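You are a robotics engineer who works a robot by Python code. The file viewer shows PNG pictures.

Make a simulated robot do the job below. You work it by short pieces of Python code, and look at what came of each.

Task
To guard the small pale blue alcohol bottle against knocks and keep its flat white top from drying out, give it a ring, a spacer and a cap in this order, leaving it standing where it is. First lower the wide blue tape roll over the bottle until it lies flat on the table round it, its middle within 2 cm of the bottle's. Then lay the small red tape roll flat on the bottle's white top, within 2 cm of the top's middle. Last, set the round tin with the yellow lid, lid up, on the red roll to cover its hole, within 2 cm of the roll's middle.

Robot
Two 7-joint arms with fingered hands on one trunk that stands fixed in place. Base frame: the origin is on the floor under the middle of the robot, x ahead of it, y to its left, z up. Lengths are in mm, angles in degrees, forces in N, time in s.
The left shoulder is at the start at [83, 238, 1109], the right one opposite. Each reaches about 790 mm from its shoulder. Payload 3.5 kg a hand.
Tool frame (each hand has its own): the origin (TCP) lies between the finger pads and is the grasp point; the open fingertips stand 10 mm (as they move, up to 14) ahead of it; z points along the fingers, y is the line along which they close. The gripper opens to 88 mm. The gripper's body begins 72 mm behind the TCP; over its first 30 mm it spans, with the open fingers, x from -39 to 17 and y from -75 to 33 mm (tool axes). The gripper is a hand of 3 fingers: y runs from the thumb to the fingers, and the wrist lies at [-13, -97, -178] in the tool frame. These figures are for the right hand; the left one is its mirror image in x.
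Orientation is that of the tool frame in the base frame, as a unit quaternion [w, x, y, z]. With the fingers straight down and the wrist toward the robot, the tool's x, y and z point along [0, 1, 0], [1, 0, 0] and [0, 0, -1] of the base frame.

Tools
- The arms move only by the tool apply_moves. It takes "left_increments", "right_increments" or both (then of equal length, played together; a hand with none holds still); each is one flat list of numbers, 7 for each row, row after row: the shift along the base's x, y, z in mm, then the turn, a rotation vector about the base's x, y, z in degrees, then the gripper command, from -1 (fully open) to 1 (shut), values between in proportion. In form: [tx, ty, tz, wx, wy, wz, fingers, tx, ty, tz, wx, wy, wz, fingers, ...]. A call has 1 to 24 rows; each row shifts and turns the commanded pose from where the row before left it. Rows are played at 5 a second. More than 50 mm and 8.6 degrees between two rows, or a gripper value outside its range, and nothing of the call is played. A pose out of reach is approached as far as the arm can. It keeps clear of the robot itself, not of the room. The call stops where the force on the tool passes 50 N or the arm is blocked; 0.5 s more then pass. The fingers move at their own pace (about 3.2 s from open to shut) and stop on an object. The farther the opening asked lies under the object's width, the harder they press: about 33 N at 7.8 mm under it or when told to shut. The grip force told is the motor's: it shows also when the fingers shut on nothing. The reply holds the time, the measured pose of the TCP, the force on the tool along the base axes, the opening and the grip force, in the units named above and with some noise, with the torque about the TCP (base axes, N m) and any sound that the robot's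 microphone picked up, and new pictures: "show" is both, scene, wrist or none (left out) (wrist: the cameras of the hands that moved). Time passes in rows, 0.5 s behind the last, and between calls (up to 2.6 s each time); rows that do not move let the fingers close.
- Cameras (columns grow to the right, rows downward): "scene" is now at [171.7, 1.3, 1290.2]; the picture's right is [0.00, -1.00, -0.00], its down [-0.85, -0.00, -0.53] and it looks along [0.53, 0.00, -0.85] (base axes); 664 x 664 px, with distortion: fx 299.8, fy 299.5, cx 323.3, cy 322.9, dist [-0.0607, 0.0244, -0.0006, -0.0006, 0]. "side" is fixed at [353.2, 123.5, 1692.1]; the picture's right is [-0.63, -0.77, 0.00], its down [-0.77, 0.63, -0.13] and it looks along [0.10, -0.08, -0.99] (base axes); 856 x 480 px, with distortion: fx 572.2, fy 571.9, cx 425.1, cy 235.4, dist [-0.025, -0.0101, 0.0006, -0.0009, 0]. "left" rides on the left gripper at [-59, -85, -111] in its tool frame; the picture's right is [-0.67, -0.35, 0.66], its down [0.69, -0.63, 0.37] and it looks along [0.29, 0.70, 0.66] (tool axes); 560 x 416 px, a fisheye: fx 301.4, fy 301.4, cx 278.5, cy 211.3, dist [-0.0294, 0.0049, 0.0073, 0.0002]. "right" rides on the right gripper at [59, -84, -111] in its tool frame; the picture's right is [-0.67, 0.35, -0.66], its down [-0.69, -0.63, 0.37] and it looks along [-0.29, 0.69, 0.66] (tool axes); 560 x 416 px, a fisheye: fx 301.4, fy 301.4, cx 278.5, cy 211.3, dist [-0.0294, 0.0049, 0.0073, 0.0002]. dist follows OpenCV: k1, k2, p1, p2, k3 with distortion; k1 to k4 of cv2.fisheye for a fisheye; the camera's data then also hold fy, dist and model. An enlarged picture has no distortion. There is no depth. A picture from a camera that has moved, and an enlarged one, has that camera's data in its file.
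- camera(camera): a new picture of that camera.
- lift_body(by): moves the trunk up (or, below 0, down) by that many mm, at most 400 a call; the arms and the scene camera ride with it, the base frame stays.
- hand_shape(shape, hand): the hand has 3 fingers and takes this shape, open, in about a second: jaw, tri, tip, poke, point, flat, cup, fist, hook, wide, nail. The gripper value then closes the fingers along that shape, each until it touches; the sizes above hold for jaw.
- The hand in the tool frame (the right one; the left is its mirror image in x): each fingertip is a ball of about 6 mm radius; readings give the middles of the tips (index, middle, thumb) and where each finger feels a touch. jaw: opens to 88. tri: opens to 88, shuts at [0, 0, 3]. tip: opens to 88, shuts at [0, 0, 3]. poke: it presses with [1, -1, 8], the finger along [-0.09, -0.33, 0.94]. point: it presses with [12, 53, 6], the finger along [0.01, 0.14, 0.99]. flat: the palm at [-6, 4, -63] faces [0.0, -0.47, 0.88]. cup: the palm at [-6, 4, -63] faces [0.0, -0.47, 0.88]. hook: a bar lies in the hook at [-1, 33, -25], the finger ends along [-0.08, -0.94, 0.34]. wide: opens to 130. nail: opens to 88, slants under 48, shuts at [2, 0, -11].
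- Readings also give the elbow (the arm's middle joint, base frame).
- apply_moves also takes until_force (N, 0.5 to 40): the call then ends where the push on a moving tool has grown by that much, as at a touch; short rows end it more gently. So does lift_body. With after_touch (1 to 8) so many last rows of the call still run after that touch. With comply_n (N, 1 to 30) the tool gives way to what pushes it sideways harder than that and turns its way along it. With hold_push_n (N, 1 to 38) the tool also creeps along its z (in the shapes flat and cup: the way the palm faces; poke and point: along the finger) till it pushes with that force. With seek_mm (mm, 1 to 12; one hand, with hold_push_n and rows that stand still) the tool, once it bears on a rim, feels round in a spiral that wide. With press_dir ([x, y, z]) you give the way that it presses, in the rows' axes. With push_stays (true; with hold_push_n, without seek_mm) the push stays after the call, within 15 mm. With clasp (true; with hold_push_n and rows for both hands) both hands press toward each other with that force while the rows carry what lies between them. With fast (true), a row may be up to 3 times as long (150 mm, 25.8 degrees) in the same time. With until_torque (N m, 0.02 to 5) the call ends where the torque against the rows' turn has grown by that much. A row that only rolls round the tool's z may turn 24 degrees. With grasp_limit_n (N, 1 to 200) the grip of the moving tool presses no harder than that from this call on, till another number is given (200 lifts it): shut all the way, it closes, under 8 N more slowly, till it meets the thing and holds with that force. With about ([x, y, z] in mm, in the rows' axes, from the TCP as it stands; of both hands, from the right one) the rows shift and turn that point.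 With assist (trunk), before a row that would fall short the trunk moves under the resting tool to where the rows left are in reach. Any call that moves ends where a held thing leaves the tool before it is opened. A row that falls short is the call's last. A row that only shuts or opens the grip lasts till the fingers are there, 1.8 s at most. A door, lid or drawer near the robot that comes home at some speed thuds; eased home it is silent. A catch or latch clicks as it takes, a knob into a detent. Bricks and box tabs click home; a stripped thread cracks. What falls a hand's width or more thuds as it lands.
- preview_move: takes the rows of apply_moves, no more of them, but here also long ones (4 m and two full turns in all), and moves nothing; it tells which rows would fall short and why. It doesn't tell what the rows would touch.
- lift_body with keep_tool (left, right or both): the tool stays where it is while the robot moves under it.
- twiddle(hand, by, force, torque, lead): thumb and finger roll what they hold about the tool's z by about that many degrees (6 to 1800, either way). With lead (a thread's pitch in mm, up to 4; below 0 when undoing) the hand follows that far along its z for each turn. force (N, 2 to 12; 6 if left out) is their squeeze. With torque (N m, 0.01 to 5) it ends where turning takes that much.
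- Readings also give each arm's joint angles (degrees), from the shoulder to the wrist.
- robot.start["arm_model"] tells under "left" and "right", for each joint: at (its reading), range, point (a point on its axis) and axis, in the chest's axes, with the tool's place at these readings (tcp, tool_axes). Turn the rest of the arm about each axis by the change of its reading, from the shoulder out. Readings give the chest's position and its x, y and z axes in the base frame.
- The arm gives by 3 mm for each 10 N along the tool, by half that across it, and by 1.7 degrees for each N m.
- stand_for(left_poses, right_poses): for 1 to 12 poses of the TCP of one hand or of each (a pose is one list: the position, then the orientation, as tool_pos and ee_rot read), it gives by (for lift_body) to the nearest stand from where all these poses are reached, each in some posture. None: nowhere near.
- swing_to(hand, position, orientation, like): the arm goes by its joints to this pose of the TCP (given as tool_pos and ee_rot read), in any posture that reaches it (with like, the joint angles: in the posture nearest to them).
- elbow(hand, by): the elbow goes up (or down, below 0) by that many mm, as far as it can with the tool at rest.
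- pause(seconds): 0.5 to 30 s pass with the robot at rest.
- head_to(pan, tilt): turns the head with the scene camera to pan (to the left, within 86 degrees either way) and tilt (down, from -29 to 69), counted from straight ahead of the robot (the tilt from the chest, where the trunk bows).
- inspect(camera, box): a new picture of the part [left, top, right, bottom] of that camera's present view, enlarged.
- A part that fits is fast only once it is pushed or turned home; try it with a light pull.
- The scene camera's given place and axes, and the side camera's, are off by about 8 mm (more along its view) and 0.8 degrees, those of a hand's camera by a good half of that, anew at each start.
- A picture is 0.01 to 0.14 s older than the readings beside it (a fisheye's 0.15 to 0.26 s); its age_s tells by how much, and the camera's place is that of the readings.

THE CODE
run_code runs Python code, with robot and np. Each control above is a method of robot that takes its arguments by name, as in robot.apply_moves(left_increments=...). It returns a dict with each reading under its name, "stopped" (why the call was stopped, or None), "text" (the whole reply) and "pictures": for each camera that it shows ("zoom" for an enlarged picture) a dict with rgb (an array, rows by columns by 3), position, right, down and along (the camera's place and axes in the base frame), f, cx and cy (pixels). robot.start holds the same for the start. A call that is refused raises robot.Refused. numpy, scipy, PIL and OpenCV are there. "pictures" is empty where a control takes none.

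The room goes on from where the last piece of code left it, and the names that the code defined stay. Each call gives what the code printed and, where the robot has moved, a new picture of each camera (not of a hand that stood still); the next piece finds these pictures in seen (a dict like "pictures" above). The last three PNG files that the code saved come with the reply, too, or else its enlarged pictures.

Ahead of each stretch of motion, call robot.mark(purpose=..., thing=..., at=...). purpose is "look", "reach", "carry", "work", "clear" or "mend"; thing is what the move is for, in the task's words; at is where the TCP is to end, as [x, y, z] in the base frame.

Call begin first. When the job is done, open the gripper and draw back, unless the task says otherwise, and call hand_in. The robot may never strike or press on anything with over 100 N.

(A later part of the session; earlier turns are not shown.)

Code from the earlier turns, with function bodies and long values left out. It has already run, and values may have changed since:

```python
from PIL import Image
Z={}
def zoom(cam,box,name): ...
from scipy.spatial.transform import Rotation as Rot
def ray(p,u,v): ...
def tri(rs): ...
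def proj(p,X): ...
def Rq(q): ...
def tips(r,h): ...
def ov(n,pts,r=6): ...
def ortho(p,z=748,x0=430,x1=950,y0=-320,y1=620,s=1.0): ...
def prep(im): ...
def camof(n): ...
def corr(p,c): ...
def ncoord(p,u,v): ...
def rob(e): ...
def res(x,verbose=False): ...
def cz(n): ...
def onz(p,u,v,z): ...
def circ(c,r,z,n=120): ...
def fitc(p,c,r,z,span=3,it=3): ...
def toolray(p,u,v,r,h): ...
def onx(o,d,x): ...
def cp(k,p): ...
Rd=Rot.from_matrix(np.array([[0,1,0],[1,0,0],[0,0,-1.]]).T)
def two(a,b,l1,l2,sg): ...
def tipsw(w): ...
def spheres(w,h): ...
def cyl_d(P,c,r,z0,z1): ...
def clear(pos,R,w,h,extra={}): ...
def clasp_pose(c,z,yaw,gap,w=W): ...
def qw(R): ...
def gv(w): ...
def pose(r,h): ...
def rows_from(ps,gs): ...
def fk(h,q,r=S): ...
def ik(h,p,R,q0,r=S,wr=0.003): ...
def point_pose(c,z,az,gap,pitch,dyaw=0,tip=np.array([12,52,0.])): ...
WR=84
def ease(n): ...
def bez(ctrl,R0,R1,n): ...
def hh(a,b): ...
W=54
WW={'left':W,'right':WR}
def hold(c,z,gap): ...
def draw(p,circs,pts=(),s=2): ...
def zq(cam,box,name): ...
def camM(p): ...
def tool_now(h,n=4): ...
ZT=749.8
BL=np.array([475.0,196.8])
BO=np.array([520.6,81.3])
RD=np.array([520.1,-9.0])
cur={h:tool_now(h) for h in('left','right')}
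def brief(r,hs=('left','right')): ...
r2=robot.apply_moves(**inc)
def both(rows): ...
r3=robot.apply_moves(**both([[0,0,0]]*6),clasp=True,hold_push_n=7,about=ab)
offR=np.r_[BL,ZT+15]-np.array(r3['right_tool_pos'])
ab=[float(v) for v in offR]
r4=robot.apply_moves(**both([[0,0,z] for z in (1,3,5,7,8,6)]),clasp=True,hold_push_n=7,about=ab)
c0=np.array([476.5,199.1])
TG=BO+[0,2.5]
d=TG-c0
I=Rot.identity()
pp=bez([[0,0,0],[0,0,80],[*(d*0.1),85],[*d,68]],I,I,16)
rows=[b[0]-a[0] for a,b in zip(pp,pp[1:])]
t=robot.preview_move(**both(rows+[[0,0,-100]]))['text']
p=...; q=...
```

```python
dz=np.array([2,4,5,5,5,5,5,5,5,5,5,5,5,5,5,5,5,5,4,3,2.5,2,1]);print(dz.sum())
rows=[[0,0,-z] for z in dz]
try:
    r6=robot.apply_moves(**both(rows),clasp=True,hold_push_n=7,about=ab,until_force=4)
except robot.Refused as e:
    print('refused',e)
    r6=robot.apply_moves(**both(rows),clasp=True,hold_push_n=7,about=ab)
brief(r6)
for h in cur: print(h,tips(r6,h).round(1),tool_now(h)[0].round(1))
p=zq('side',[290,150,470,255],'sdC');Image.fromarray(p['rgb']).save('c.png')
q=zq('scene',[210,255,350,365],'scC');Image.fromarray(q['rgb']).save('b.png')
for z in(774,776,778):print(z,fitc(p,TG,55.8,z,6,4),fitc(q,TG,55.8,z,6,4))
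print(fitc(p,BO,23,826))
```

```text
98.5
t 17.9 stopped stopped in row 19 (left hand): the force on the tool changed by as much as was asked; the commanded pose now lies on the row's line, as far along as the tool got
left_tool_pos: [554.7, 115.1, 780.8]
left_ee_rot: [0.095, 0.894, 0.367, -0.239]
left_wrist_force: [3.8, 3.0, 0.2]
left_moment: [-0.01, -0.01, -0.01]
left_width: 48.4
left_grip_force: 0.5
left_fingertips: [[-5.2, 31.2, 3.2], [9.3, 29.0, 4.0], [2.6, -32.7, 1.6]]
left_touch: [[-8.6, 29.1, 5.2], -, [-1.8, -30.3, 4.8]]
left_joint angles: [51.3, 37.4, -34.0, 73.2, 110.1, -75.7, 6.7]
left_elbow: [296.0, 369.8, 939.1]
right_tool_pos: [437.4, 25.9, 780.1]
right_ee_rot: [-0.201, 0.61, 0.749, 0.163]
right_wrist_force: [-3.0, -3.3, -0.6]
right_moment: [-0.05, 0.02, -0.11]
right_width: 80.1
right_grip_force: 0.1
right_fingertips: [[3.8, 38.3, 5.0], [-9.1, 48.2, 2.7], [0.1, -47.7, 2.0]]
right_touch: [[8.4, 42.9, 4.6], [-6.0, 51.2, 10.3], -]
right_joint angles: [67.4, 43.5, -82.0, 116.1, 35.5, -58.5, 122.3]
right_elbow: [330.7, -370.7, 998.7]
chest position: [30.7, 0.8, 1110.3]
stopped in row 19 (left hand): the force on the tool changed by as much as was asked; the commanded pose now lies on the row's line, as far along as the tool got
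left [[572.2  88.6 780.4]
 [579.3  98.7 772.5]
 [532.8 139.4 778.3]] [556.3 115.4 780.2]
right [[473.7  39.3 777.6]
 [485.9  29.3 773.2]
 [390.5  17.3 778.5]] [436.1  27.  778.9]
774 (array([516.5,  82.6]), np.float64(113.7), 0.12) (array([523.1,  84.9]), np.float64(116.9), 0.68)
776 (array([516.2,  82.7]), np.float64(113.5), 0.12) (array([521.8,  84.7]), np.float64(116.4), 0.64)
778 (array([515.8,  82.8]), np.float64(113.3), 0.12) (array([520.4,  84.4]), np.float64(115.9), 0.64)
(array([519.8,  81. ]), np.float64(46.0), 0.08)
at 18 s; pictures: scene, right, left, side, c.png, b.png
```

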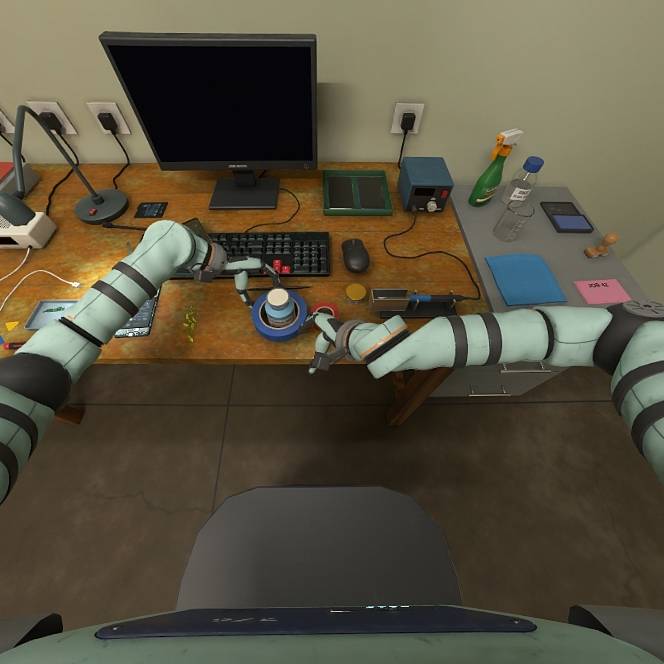

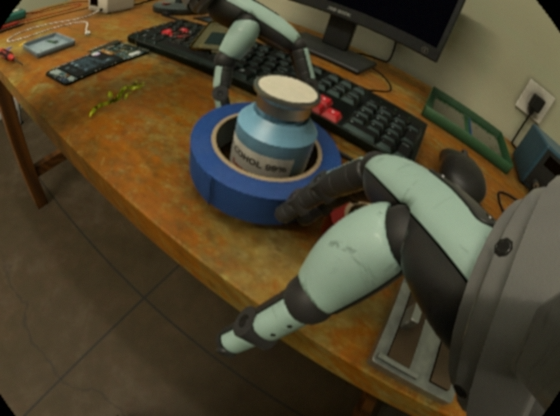

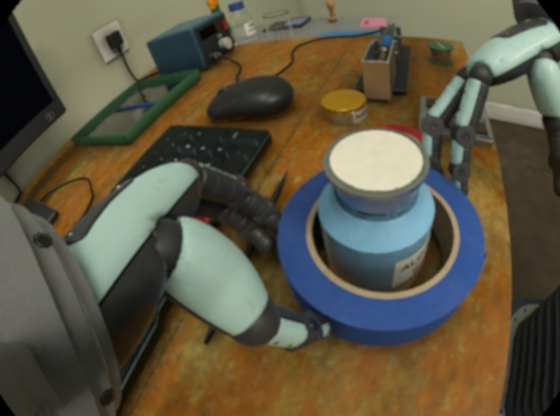

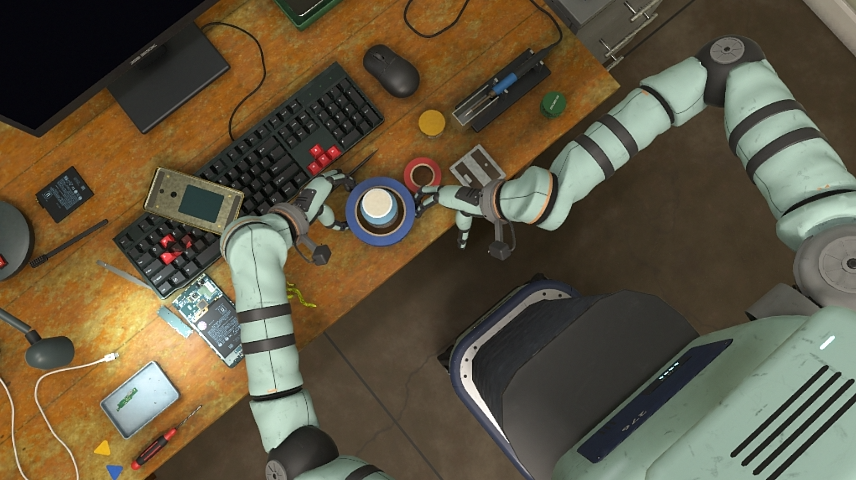

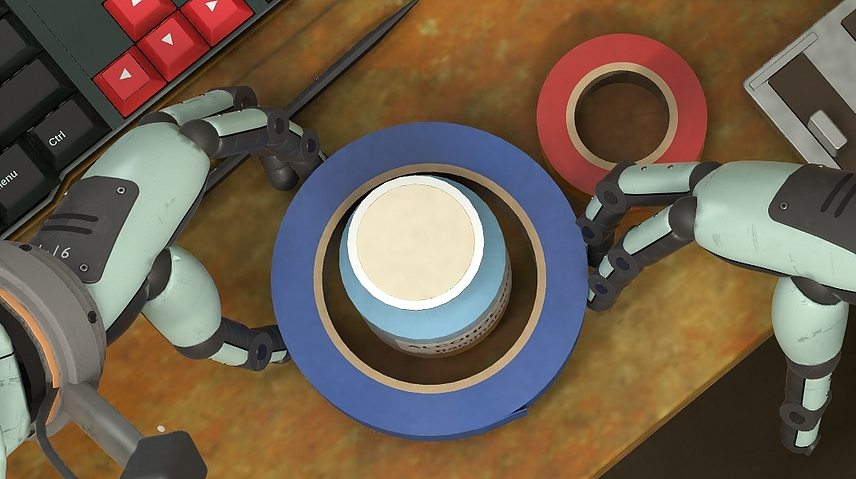

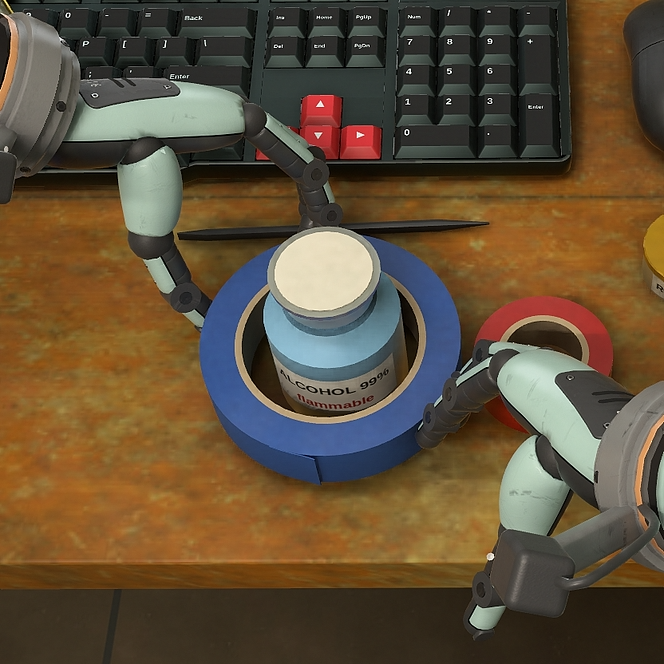

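```python
for z in(787,789,791):print(z,fitc(p,[514,83],55.8,z,3,4),fitc(q,[514,83],55.8,z,3,4))
dz=np.array([2,3,3,3,2.5,1.5]);sh=np.array([.15,.3,.3,.25,0,0])
rows=[[4*s,0.5*s,-z] for z,s in zip(dz,sh)]
r7=robot.apply_moves(**both(rows),clasp=True,hold_push_n=5,about=ab)
brief(r7)
for h in cur: print(h,tips(r7,h).round(1),tool_now(h)[0].round(1))
p=zq('side',[290,150,470,255],'sdC');Image.fromarray(p['rgb']).save('c.png')
q=zq('scene',[210,255,350,365],'scC');Image.fromarray(q['rgb']).save('b.png')
for z in(774,776,778):print(z,fitc(p,TG,55.8,z,6,4),fitc(q,TG,55.8,z,6,4))
print(fitc(p,BO,23,826))
```

```text
787 (array([514.2,  83.2]), np.float64(112.1), 0.1) (array([514.5,  82.8]), np.float64(114.0), 0.59)
789 (array([513.9,  83.3]), np.float64(111.9), 0.11) (array([513.5,  82.6]), np.float64(112.7), 0.55)
791 (array([513.5,  83.3]), np.float64(111.6), 0.11) (array([512.1,  82.3]), np.float64(112.3), 0.55)
t 19.6 stopped None
left_tool_pos: [559.4, 114.4, 765.8]
left_ee_rot: [0.095, 0.894, 0.368, -0.238]
left_wrist_force: [5.3, 2.7, -0.4]
left_moment: [0.0, 0.02, -0.02]
left_width: 48.4
left_grip_force: 0.5
left_fingertips: [[-5.2, 31.2, 3.2], [9.3, 29.0, 4.0], [2.6, -32.7, 1.6]]
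left_touch: [[-7.1, 28.8, 4.9], -, [-2.1, -29.8, 4.3]]
left_joint angles: [51.3, 35.8, -33.9, 69.7, 109.8, -75.2, 3.8]
left_elbow: [295.9, 362.1, 934.5]
right_tool_pos: [440.5, 24.3, 765.6]
right_ee_rot: [-0.202, 0.61, 0.749, 0.164]
right_wrist_force: [-3.1, -3.1, 0.3]
right_moment: [0.0, -0.03, -0.1]
right_width: 79.7
right_grip_force: 0.1
right_fingertips: [[4.9, 38.4, 5.0], [-8.9, 48.3, 4.4], [0.1, -47.7, 2.0]]
right_touch: [[8.0, 42.7, 5.8], [-4.2, 50.0, 10.9], -]
right_joint angles: [65.9, 42.5, -82.2, 113.5, 33.3, -56.4, 121.2]
right_elbow: [331.8, -368.9, 989.5]
chest position: [30.7, 0.6, 1110.3]
left [[577.   87.9 765.4]
 [584.1  98.1 757.6]
 [537.4 138.7 763.3]] [559.5 115.5 765.4]
right [[476.7  38.7 763.7]
 [488.9  28.7 757.3]
 [393.6  15.7 764. ]] [440.3  26.1 763.7]
774 (array([518.7,  83.8]), np.float64(111.9), 0.02) (array([519.6,  83.7]), np.float64(112.2), 0.1)
776 (array([518.4,  83.9]), np.float64(111.6), 0.02) (array([518.3,  83.3]), np.float64(111.7), 0.1)
778 (array([518.,  84.]), np.float64(111.4), 0.02) (array([517.,  83.]), np.float64(111.3), 0.1)
(array([519.8,  80.9]), np.float64(46.0), 0.08)
at 20 s; pictures: scene, right, left, side, c.png, b.png
```

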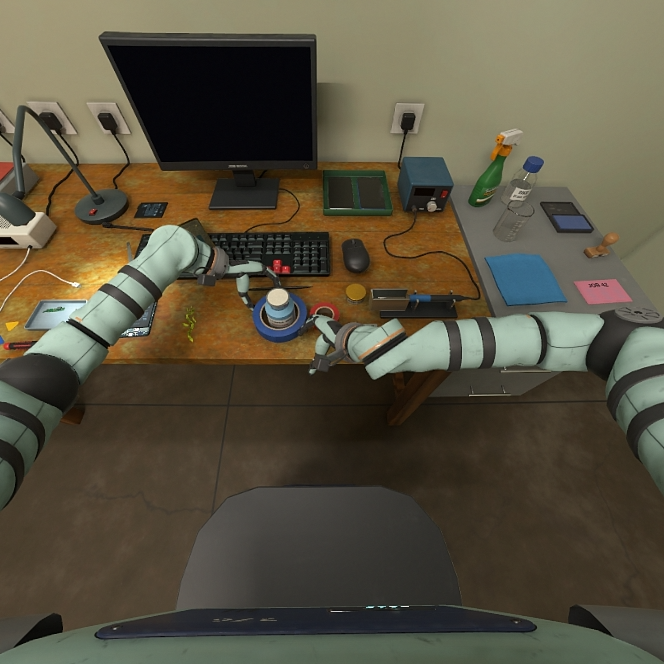

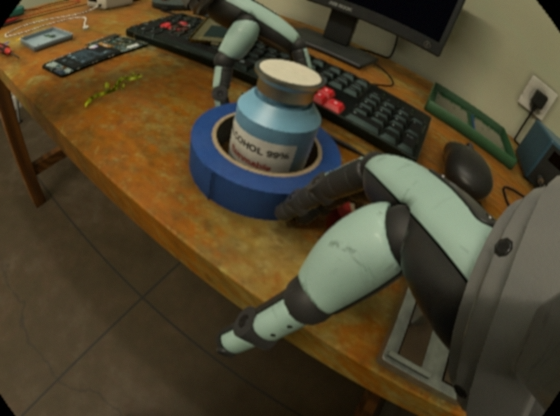

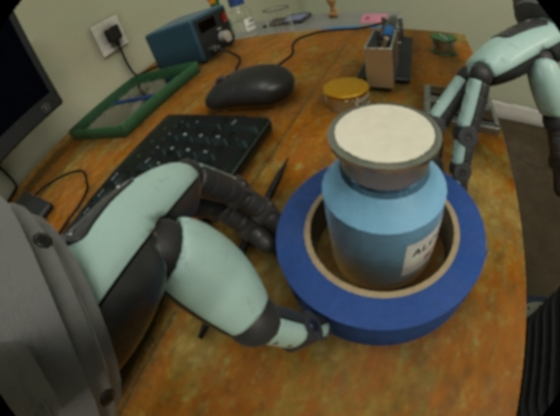

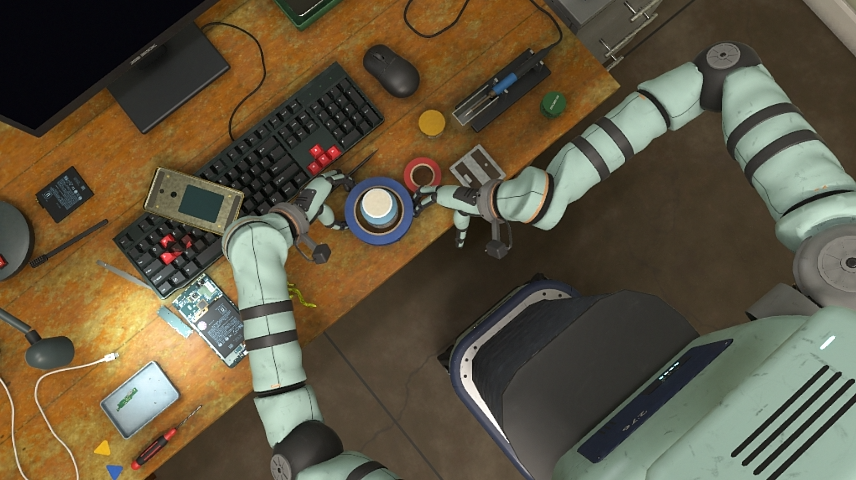

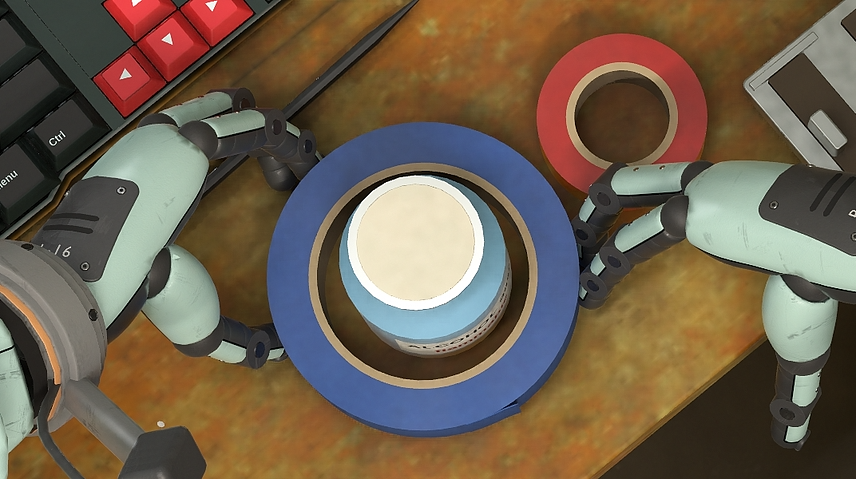

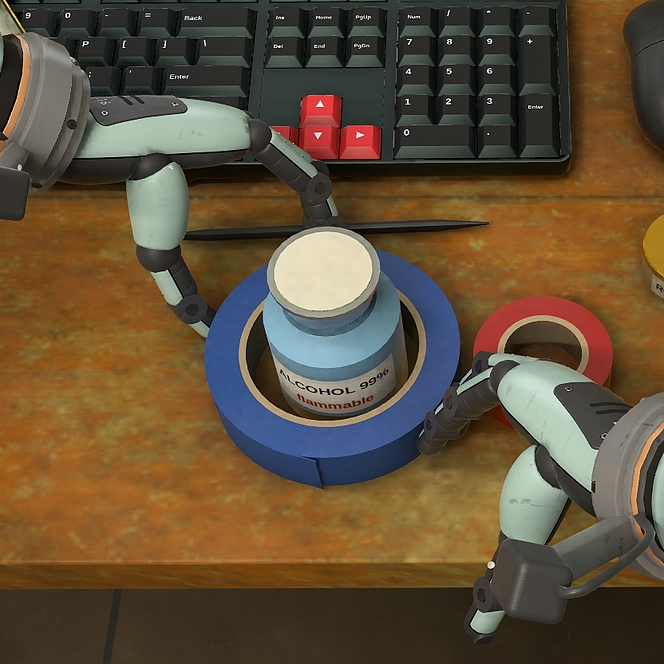

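```python
BL2=np.array([518.8,83.8]);EX={'blue':(BL2,55.8,ZT,776)}
RG=Rot.from_euler('z',12,degrees=True)*Rd
pl,Rl=pose(r7,'left');pr,Rr=pose(r7,'right')
ul=np.array([.707,.707,0]);ur=np.array([-.88,-.47,0])
relL=[(pl+ul*a+[0,0,b],Rl) for a,b in((0,0),(1.5,0),(3.5,0),(5.5,1),(8,5))]
relR=[(pr+ur*a+[0,0,b],Rr) for a,b in((0,0),(3,0),(8,0),(13,1),(17,5))]
gR=np.r_[RD,762]-RG.apply([-1,0,0])
n=13
PL=relL+bez([relL[-1][0],relL[-1][0]+[10,25,70],[520,245,860]],Rl,Rl,n)[1:]
PR=relR+bez([relR[-1][0],relR[-1][0]+[0,-15,65],gR+[0,0,75],gR+[0,0,30]],Rr,RG,n)[1:]
for (a,A),(b,B) in zip(PL,PR): print(a.round(),clear(a,A,50,'left',EX),b.round(),clear(b,B,WR,'right',EX))
inc={'left_increments':rows_from(PL,[gv(W)]*len(PL)),'right_increments':rows_from(PR,[gv(WR)]*len(PR))}
t=robot.preview_move(**inc)['text'];print(t)
ok=all(min(clear(b,B,WR,'right',EX).values())>0 and min(clear(a,A,50,'left',EX).values())>0 for (a,A),(b,B) in list(zip(PL,PR))[4:])
if t.startswith('every') and ok:
    robot.mark(purpose='clear',thing='wide blue tape roll',at=[float(v) for v in PR[4][0]])
    r8=robot.apply_moves(**{k:v[:28] for k,v in inc.items()});brief(r8)
    if r8['stopped'] is None and np.linalg.norm(r8['right_wrist_force'])<2.5:
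        robot.mark(purpose='reach',thing='small red tape roll',at=[float(v) for v in gR])
        r8=robot.apply_moves(**{k:v[28:] for k,v in inc.items()});brief(r8)
        print(gR,tool_now('right')[0])
        p=zq('side',[320,110,510,250],'sdC');Image.fromarray(draw(p,[],tips(r8,'right'),1)).save('c.png')
        print(fitc(p,BL2,55.8,776),fitc(p,BO,23,826),fitc(p,RD,31,767))
```

```text
[559. 114. 766.] {'bottle': 22.1, 'red': 76.1, 'table': 2.6, 'blue': -7.1} [440.  24. 766.] {'bottle': 19.9, 'red': 1.7, 'table': 2.5, 'blue': -6.5}
[560. 115. 766.] {'bottle': 23.4, 'red': 77.5, 'table': 2.6, 'blue': -5.7} [438.  23. 766.] {'bottle': 22.7, 'red': 2.2, 'table': 2.5, 'blue': -3.8}
[562. 117. 766.] {'bottle': 25.1, 'red': 79.5, 'table': 2.6, 'blue': -3.9} [433.  21. 766.] {'bottle': 27.4, 'red': 3.5, 'table': 2.5, 'blue': 0.8}
[563. 118. 767.] {'bottle': 26.7, 'red': 81.4, 'table': 3.6, 'blue': -2.1} [429.  18. 767.] {'bottle': 32.1, 'red': 6.0, 'table': 3.5, 'blue': 5.4}
[565. 120. 771.] {'bottle': 28.8, 'red': 83.9, 'table': 7.6, 'blue': 0.2} [426.  16. 771.] {'bottle': 35.9, 'red': 10.3, 'table': 7.5, 'blue': 9.2}
[565. 121. 773.] {'bottle': 29.3, 'red': 84.9, 'table': 9.9, 'blue': 1.1} [426.  16. 773.] {'bottle': 36.2, 'red': 11.3, 'table': 9.6, 'blue': 9.5}
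[566. 124. 780.] {'bottle': 30.7, 'red': 88.2, 'table': 16.6, 'blue': 4.2} [426.  14. 779.] {'bottle': 36.9, 'red': 14.0, 'table': 15.7, 'blue': 10.5}
[567. 129. 790.] {'bottle': 32.7, 'red': 94.8, 'table': 27.0, 'blue': 12.9} [428.  12. 788.] {'bottle': 37.3, 'red': 17.0, 'table': 25.3, 'blue': 14.5}
[566. 137. 803.] {'bottle': 35.4, 'red': 105.2, 'table': 39.8, 'blue': 24.8} [433.   9. 799.] {'bottle': 36.4, 'red': 21.9, 'table': 37.0, 'blue': 22.1}
[563. 149. 816.] {'bottle': 40.1, 'red': 119.0, 'table': 53.1, 'blue': 38.3} [443.   5. 810.] {'bottle': 34.4, 'red': 30.5, 'table': 48.5, 'blue': 30.7}
[559. 164. 829.] {'bottle': 49.5, 'red': 134.9, 'table': 65.4, 'blue': 51.6} [457.   2. 819.] {'bottle': 33.8, 'red': 39.2, 'table': 57.2, 'blue': 37.7}
[552. 181. 839.] {'bottle': 60.8, 'red': 151.6, 'table': 75.5, 'blue': 64.5} [474.  -2. 823.] {'bottle': 35.7, 'red': 43.8, 'table': 61.8, 'blue': 41.7}
[544. 198. 846.] {'bottle': 73.3, 'red': 167.8, 'table': 83.3, 'blue': 76.4} [490.  -4. 822.] {'bottle': 39.5, 'red': 43.8, 'table': 61.8, 'blue': 42.5}
[537. 213. 852.] {'bottle': 86.1, 'red': 182.5, 'table': 88.9, 'blue': 87.3} [505.  -6. 817.] {'bottle': 44.4, 'red': 39.3, 'table': 57.3, 'blue': 40.8}
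[530. 227. 856.] {'bottle': 97.8, 'red': 195.0, 'table': 92.7, 'blue': 96.9} [514.  -7. 809.] {'bottle': 48.5, 'red': 33.3, 'table': 49.4, 'blue': 37.5}
[525. 237. 858.] {'bottle': 106.9, 'red': 204.5, 'table': 95.1, 'blue': 104.4} [519.  -8. 800.] {'bottle': 49.2, 'red': 27.4, 'table': 41.0, 'blue': 33.9}
[521. 243. 860.] {'bottle': 112.8, 'red': 210.5, 'table': 96.4, 'blue': 109.2} [520.  -8. 794.] {'bottle': 48.3, 'red': 23.2, 'table': 35.2, 'blue': 31.6}
[520. 245. 860.] {'bottle': 114.8, 'red': 212.5, 'table': 96.8, 'blue': 110.8} [520.  -8. 792.] {'bottle': 47.7, 'red': 21.5, 'table': 33.2, 'blue': 30.8}
every row is in reach
left fingertips at the last pose, as now bent (base frame): [[537.0, 219.0, 859.0], [544.0, 228.0, 851.0], [497.0, 269.0, 857.0]]
right fingertips at the last pose, as now bent (base frame): [[558.0, 7.0, 786.0], [570.0, -5.0, 787.0], [475.0, -16.0, 789.0]]
t 20.8 stopped None
left_tool_pos: [564.4, 119.4, 770.6]
left_ee_rot: [0.095, 0.893, 0.368, -0.239]
left_wrist_force: [0.5, 0.9, 0.0]
left_moment: [0.0, -0.02, 0.01]
left_width: 54.7
left_grip_force: 0.1
left_fingertips: [[-5.0, 32.7, 4.0], [8.9, 33.6, 2.1], [-0.3, -33.3, 2.4]]
left_joint angles: [52.1, 36.0, -33.5, 68.4, 111.0, -76.2, 3.2]
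left_elbow: [296.5, 364.7, 939.4]
right_tool_pos: [428.2, 17.4, 769.7]
right_ee_rot: [-0.202, 0.608, 0.75, 0.164]
right_wrist_force: [-0.3, -1.0, 0.1]
right_moment: [0.0, -0.02, 0.02]
right_width: 81.9
right_grip_force: 0.1
right_fingertips: [[5.7, 45.5, 3.0], [-9.6, 48.2, 3.3], [0.1, -47.7, 2.0]]
right_joint angles: [64.6, 44.4, -81.8, 117.4, 32.9, -58.4, 122.1]
right_elbow: [320.1, -377.7, 987.7]
chest position: [30.6, 0.7, 1110.2]
t 23.8 stopped None
left_tool_pos: [519.7, 243.7, 858.9]
left_ee_rot: [0.096, 0.893, 0.368, -0.24]
left_wrist_force: [0.6, 0.2, 0.2]
left_moment: [0.03, 0.01, 0.03]
left_width: 54.4
left_grip_force: 0.1
left_fingertips: [[-5.0, 32.7, 4.0], [8.9, 33.6, 2.1], [-0.3, -33.3, 2.4]]
left_joint angles: [44.3, 57.8, -24.7, 85.1, 128.6, -86.5, 8.0]
left_elbow: [243.0, 462.3, 986.8]
right_tool_pos: [521.6, -7.9, 792.1]
right_ee_rot: [-0.002, 0.627, 0.779, 0.003]
right_wrist_force: [-0.2, -0.3, -1.0]
right_moment: [0.01, -0.02, 0.0]
right_width: 81.4
right_grip_force: 0.0
right_fingertips: [[5.3, 48.2, 3.3], [-9.6, 48.2, 3.3], [0.1, -47.7, 2.0]]
right_joint angles: [85.3, 36.3, -88.5, 101.8, 59.5, -77.9, 109.7]
right_elbow: [373.3, -312.7, 1062.2]
chest position: [31.1, 0.7, 1110.4]
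[519.89208831  -8.0218524  762.        ] [520.07359266  -6.36594683 790.94528048]
(array([517.8,  82.1]), np.float64(111.7), 0.08) (array([519.9,  80.9]), np.float64(46.1), 0.08) (array([519.5,  -9.4]), np.float64(62.8), 0.28)
at 24 s; pictures: scene, right, left, side, c.png
```

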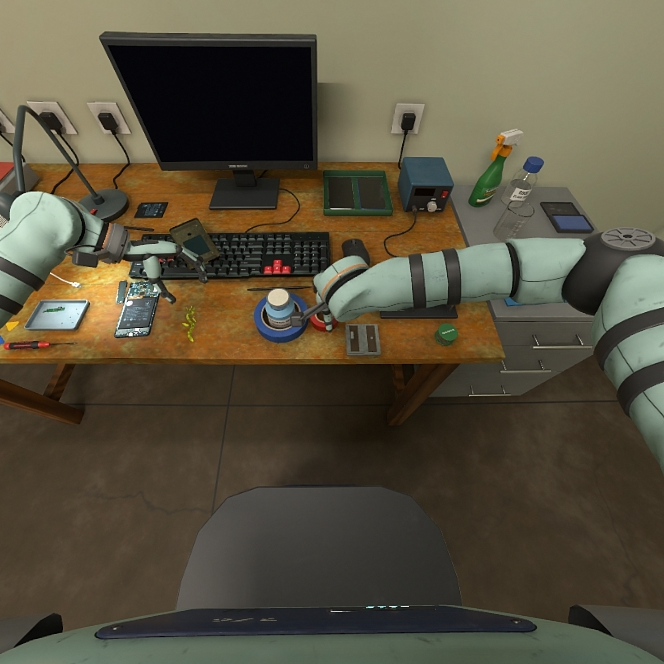

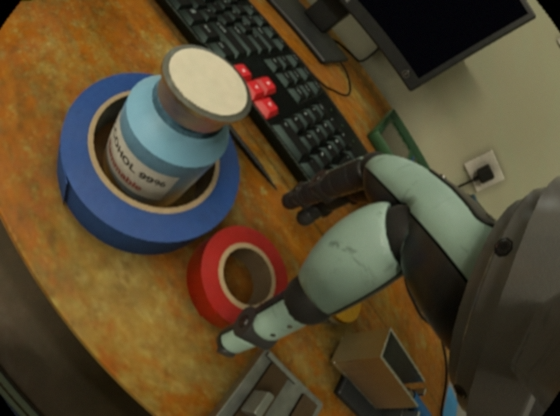

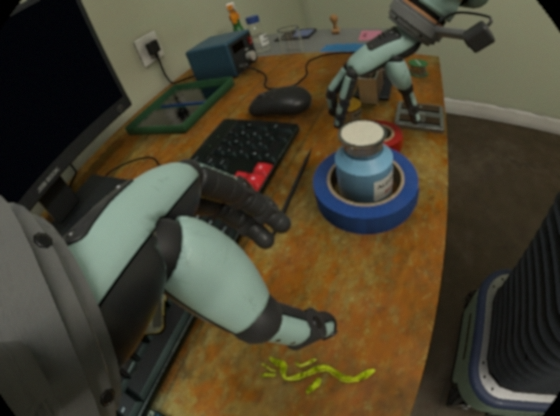

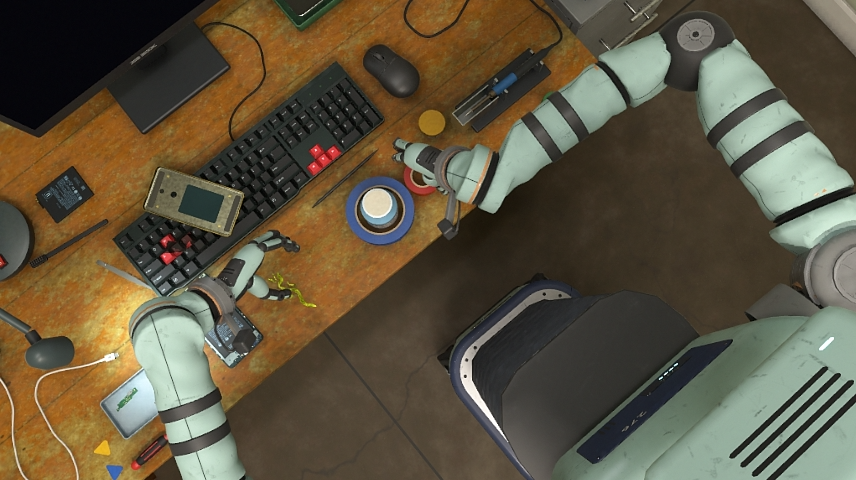

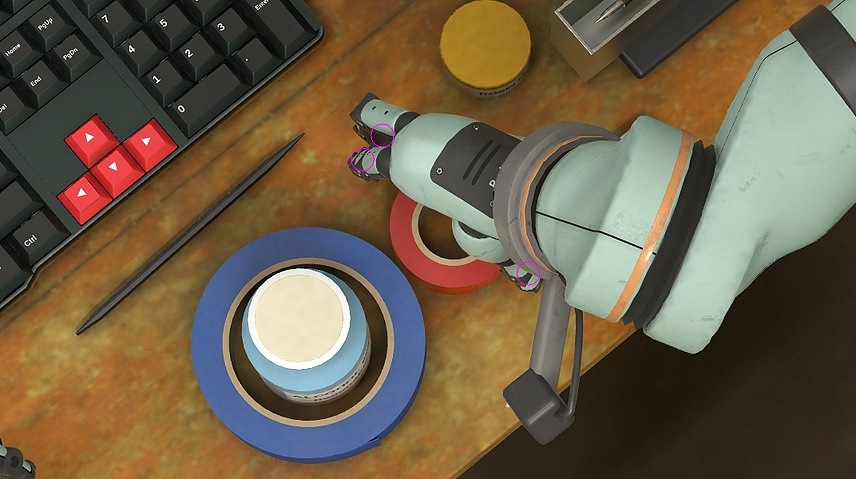

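```python
P2=dict(seen);pc=cp('right',P2['right'])
for z in(765,767,769): print(z,fitc(pc,RD,20.3,z,2),fitc(pc,RD,31,z,2.5))
for z in(824,826,828): print(z,fitc(pc,BO,20,z,2.5))
pr,Rr=tool_now('right');pr=(pr+pose(r8,'right')[0])/2
PR=bez([pr,gR],Rr,RG,5)
r9=robot.apply_moves(right_increments=rows_from(PR,[gv(w) for w in(84,84,80,77,74)]),grasp_limit_n=10);brief(r9,['right'])
if r9['stopped'] is None and np.linalg.norm(r9['right_wrist_force'])<3:
    r9=robot.apply_moves(right_increments=[0,0,0,0,0,0,1],grasp_limit_n=10);brief(r9,['right'])
print(tips(r9,'right'))
p=zq('side',[320,110,510,250],'sdC');Image.fromarray(p['rgb']).save('c.png')
p=zq('right',[170,150,350,330],'rC');Image.fromarray(p['rgb']).save('b.png')
```

```text
765 (array([521.1,  -9.4]), np.float64(38.6), 0.3) (array([522.8, -10.1]), np.float64(63.8), 0.18)
767 (array([519.7,  -8.8]), np.float64(38.1), 0.3) (array([521.4,  -9.6]), np.float64(62.9), 0.19)
769 (array([520.1,  -9.1]), np.float64(41.0), 0.12) (array([520.,  -9.]), np.float64(62.0), 0.18)
824 (array([523.1,  83.4]), np.float64(39.4), 0.49)
826 (array([522. ,  82.2]), np.float64(41.4), 0.51)
828 (array([523.8,  82.6]), np.float64(41.7), 0.13)
t 25.2 stopped None
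right_tool_pos: [519.2, -8.0, 761.7]
right_ee_rot: [0.001, 0.627, 0.779, -0.002]
right_wrist_force: [-1.0, 0.7, 0.3]
right_moment: [-0.03, 0.0, 0.0]
right_width: 80.2
right_grip_force: 9.3
right_fingertips: [[4.8, 43.4, 4.0], [-8.1, 44.4, 3.8], [-0.5, -41.3, 4.8]]
right_joint angles: [82.2, 34.2, -89.6, 98.7, 55.5, -76.4, 109.5]
right_elbow: [373.2, -303.6, 1042.0]
chest position: [31.1, 0.8, 1110.4]
t 27.4 stopped None
right_tool_pos: [519.5, -8.0, 762.1]
right_ee_rot: [0.002, 0.627, 0.779, -0.001]
right_wrist_force: [0.8, -0.1, 1.5]
right_mean force: [-0.03, -0.04, -0.01]
right_moment: [0.0, -0.03, 0.01]
right_width: 70.1
right_grip_force: 9.9
right_fingertips: [[4.8, 37.8, 4.8], [-9.2, 28.8, 4.3], [1.2, -40.5, 3.9]]
right_touch: [-, [-8.9, 24.6, 4.0], [0.8, -34.4, -6.8]]
right_joint angles: [82.2, 34.2, -89.6, 98.7, 55.5, -76.4, 109.5]
right_elbow: [373.2, -303.6, 1042.0]
chest position: [31.1, 0.8, 1110.4]
[[555.40971814   4.7481665  757.31498237]
 [549.60873812 -10.84969344 757.86760869]
 [479.68658066 -15.49926798 758.15631891]]
at 27 s; pictures: scene, right, side, c.png, b.png
```

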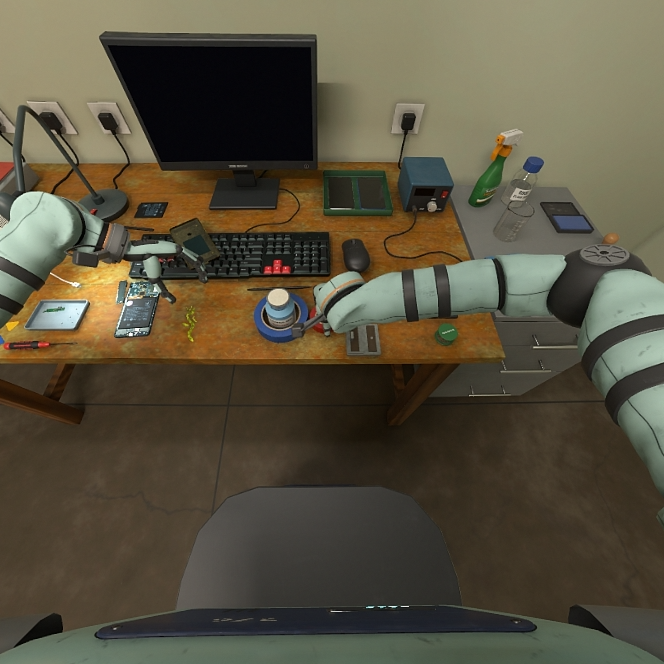

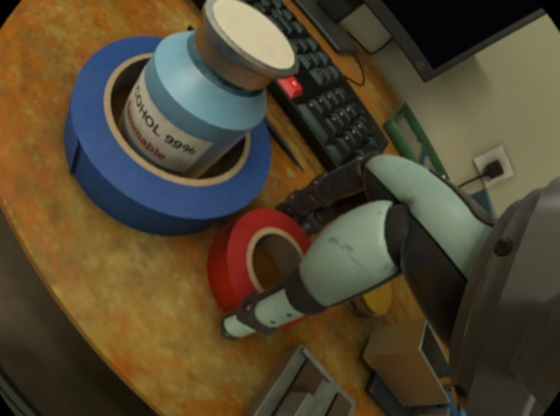

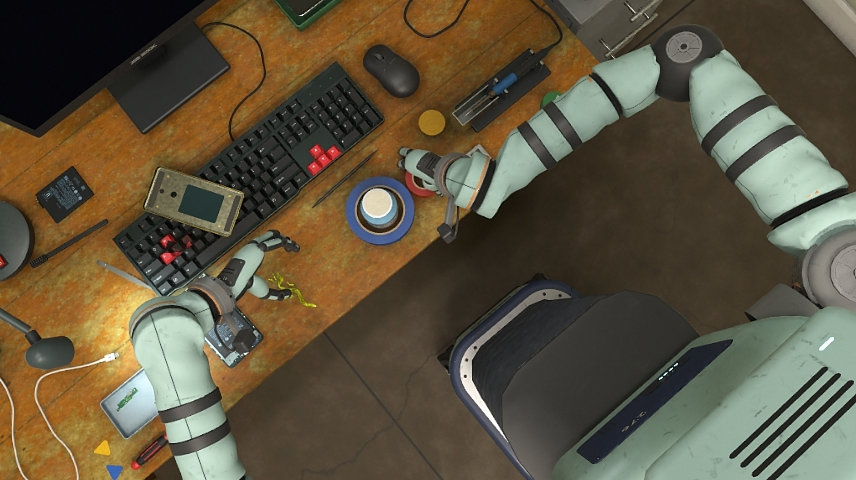

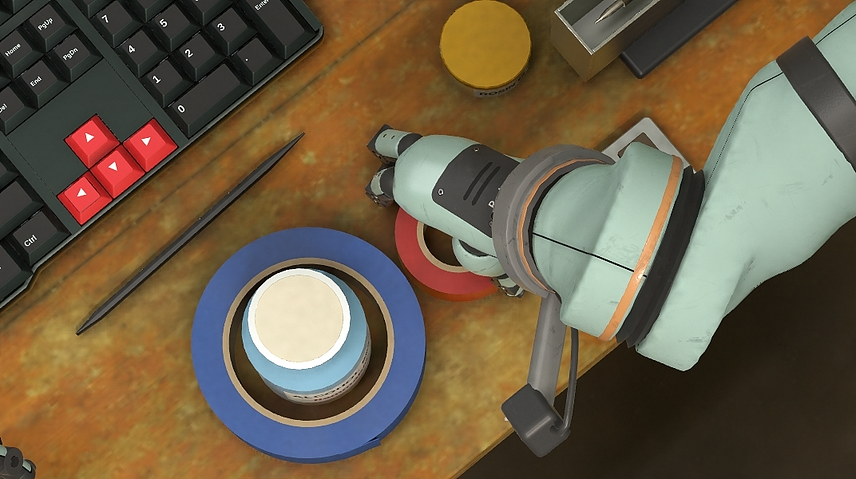

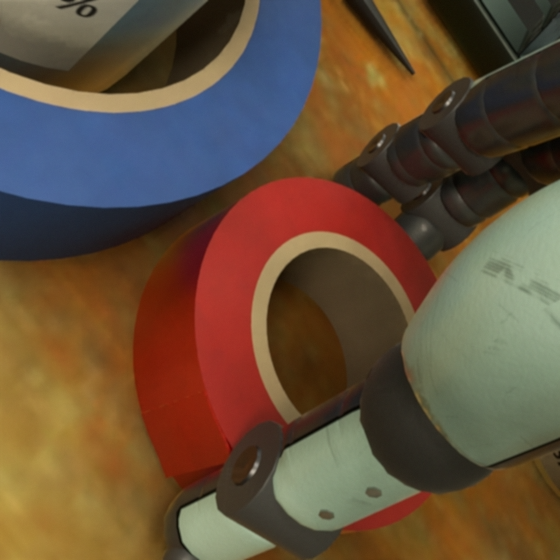

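```python
r10=robot.apply_moves(right_increments=[0,0,0,0,0,0,1]*2,grasp_limit_n=20);brief(r10,['right'])
print(tips(r10,'right'))
p=zq('side',[320,110,510,250],'sdC');Image.fromarray(p['rgb']).save('c.png');print(fitc(p,RD-[4,0],31,768))
p=zq('right',[170,150,350,330],'rC');Image.fromarray(p['rgb']).save('b.png');print(fitc(p,RD-[4,0],20.3,768.5,2))
```

```text
t 28.2 stopped None
right_tool_pos: [519.2, -8.0, 762.2]
right_ee_rot: [0.002, 0.627, 0.779, -0.001]
right_wrist_force: [0.5, -0.6, 0.6]
right_mean force: [-0.12, -0.01, 0.88]
right_moment: [-0.02, -0.02, -0.02]
right_width: 69.5
right_grip_force: 19.5
right_fingertips: [[3.6, 30.7, 5.8], [-9.2, 28.8, 4.3], [1.2, -37.2, 4.0]]
right_touch: [[4.7, 26.8, -7.6], [-9.4, 25.8, 4.0], [0.4, -33.3, -2.4]]
right_joint angles: [82.2, 34.2, -89.6, 98.8, 55.5, -76.4, 109.6]
right_elbow: [373.2, -303.6, 1042.0]
chest position: [30.9, 0.8, 1110.4]
[[548.432087     2.05442226 756.41349134]
 [549.30873812 -10.84969344 757.96760869]
 [482.61051846 -14.79439746 758.15945499]]
(array([516.3,  -9.5]), np.float64(63.7), 0.42)
(array([517. , -10.9]), np.float64(38.1), 0.37)
at 28 s; pictures: scene, side, c.png, b.png
```

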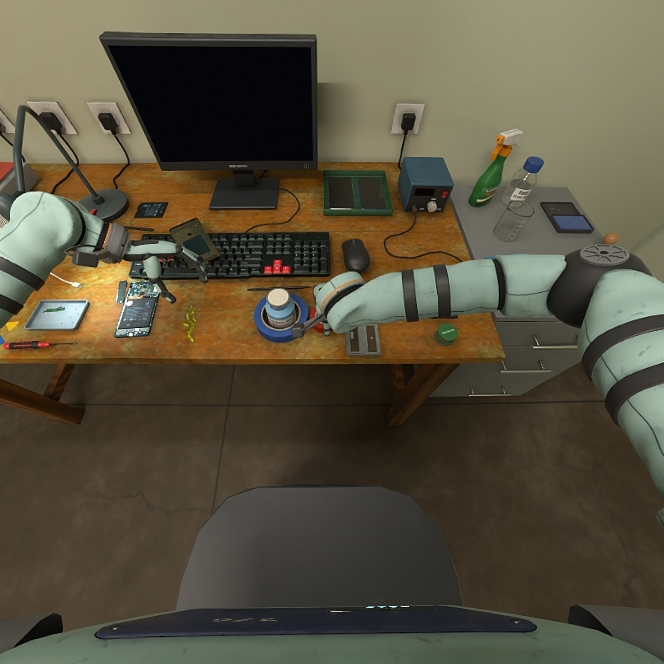

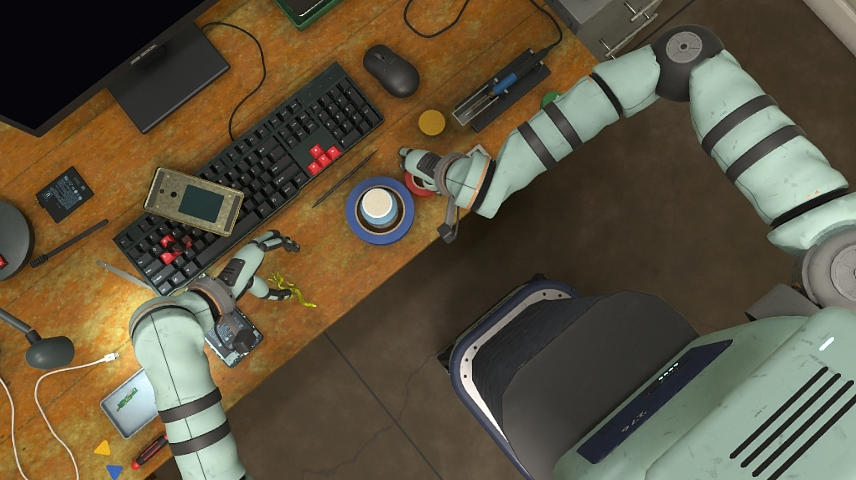

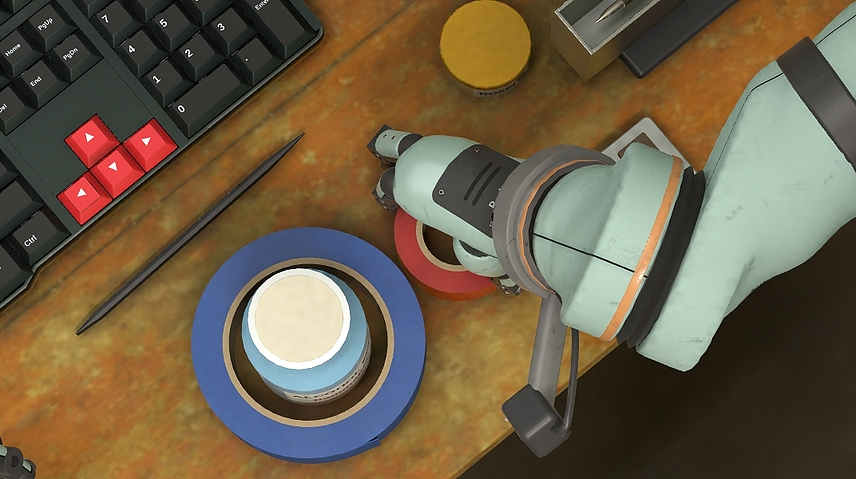

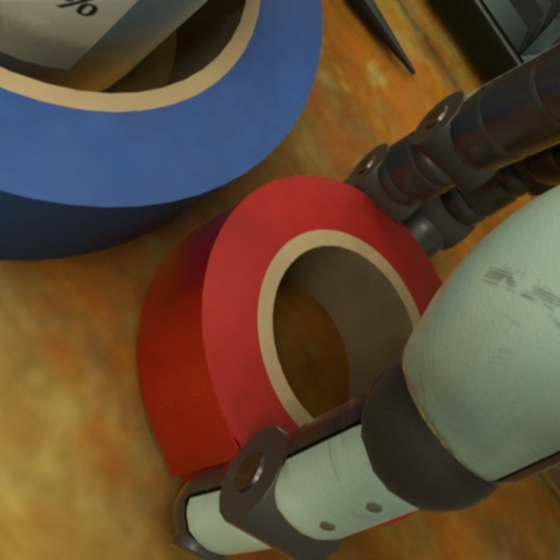

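```python
Zr_table=Z['rC']
BOs=np.array([519.9,80.9])
d=BOs-np.array([516.5,-9.2])
pp=bez([[0,0,0],[0,-3,100],[*(d*0.05),115],[*d,89]],I,I,13)
for p,_ in pp:
    c=np.array([516.5,-9.2])+p[:2];zb=ZT+p[2]
    print(p.round(),round(np.hypot(max(np.linalg.norm(c-BO)-31-28.5,0),max(zb-826,0))),end=' | ')
inc=rows_from(pp,[1]*13);t=robot.preview_move(right_increments=inc)['text'];print(t)
if t.startswith('every'):
    robot.mark(purpose='carry',thing='small red tape roll',at=[float(v) for v in pose(r10,'right')[0]+[*d,76]])
    r11=robot.apply_moves(right_increments=inc);brief(r11,['right']);print(tool_now('right')[0])
    p=zq('side',[320,160,440,240],'sdC');Image.fromarray(p['rgb']).save('c.png')
    a=zq('right',[170,150,350,330],'rC');b=zq('left',[310,70,420,180],'lC');Image.fromarray(np.hstack([a['rgb'],b['rgb']])).save('b.png')
    q=zq('scene',[240,250,330,340],'scC');Image.fromarray(q['rgb']).save('a.png')
```

```text
[0. 0. 0.] 31 | [ 0. -0.  3.] 31 | [ 0. -0. 10.] 31 | [ 0. -0. 22.] 32 | [ 0. -0. 38.] 32 | [ 0.  0. 57.] 31 | [ 0.  4. 77.] 27 | [ 1. 15. 95.] 24 | [  1.  35. 100.] 24 | [ 2. 53. 98.] 22 | [ 3. 69. 95.] 19 | [ 3. 80. 92.] 16 | [ 3. 88. 90.] 14 | [ 3. 90. 89.] 13 | every row is in reach
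right fingertips at the last pose, as now bent (base frame): [[553.0, 93.0, 845.0], [554.0, 80.0, 847.0], [487.0, 76.0, 847.0]]
t 31.2 stopped None
right_tool_pos: [524.7, 82.3, 850.3]
right_ee_rot: [0.001, 0.628, 0.778, -0.004]
right_wrist_force: [0.6, 0.0, -0.7]
right_moment: [0.02, -0.02, 0.05]
right_width: 69.5
right_grip_force: 20.1
right_fingertips: [[4.8, 32.1, 6.0], [-9.2, 28.8, 4.3], [-0.1, -37.9, 4.2]]
right_touch: [[4.6, 27.6, 5.2], [-8.4, 25.5, 4.5], [0.9, -32.5, -2.4]]
right_joint angles: [94.9, 23.2, -84.6, 91.3, 72.6, -85.7, 110.5]
right_elbow: [391.5, -226.3, 1096.0]
chest position: [31.3, 1.2, 1110.2]
[522.19932043  81.8070906  850.46020989]
at 31 s; pictures: scene, right, side, c.png, b.png, a.png
```

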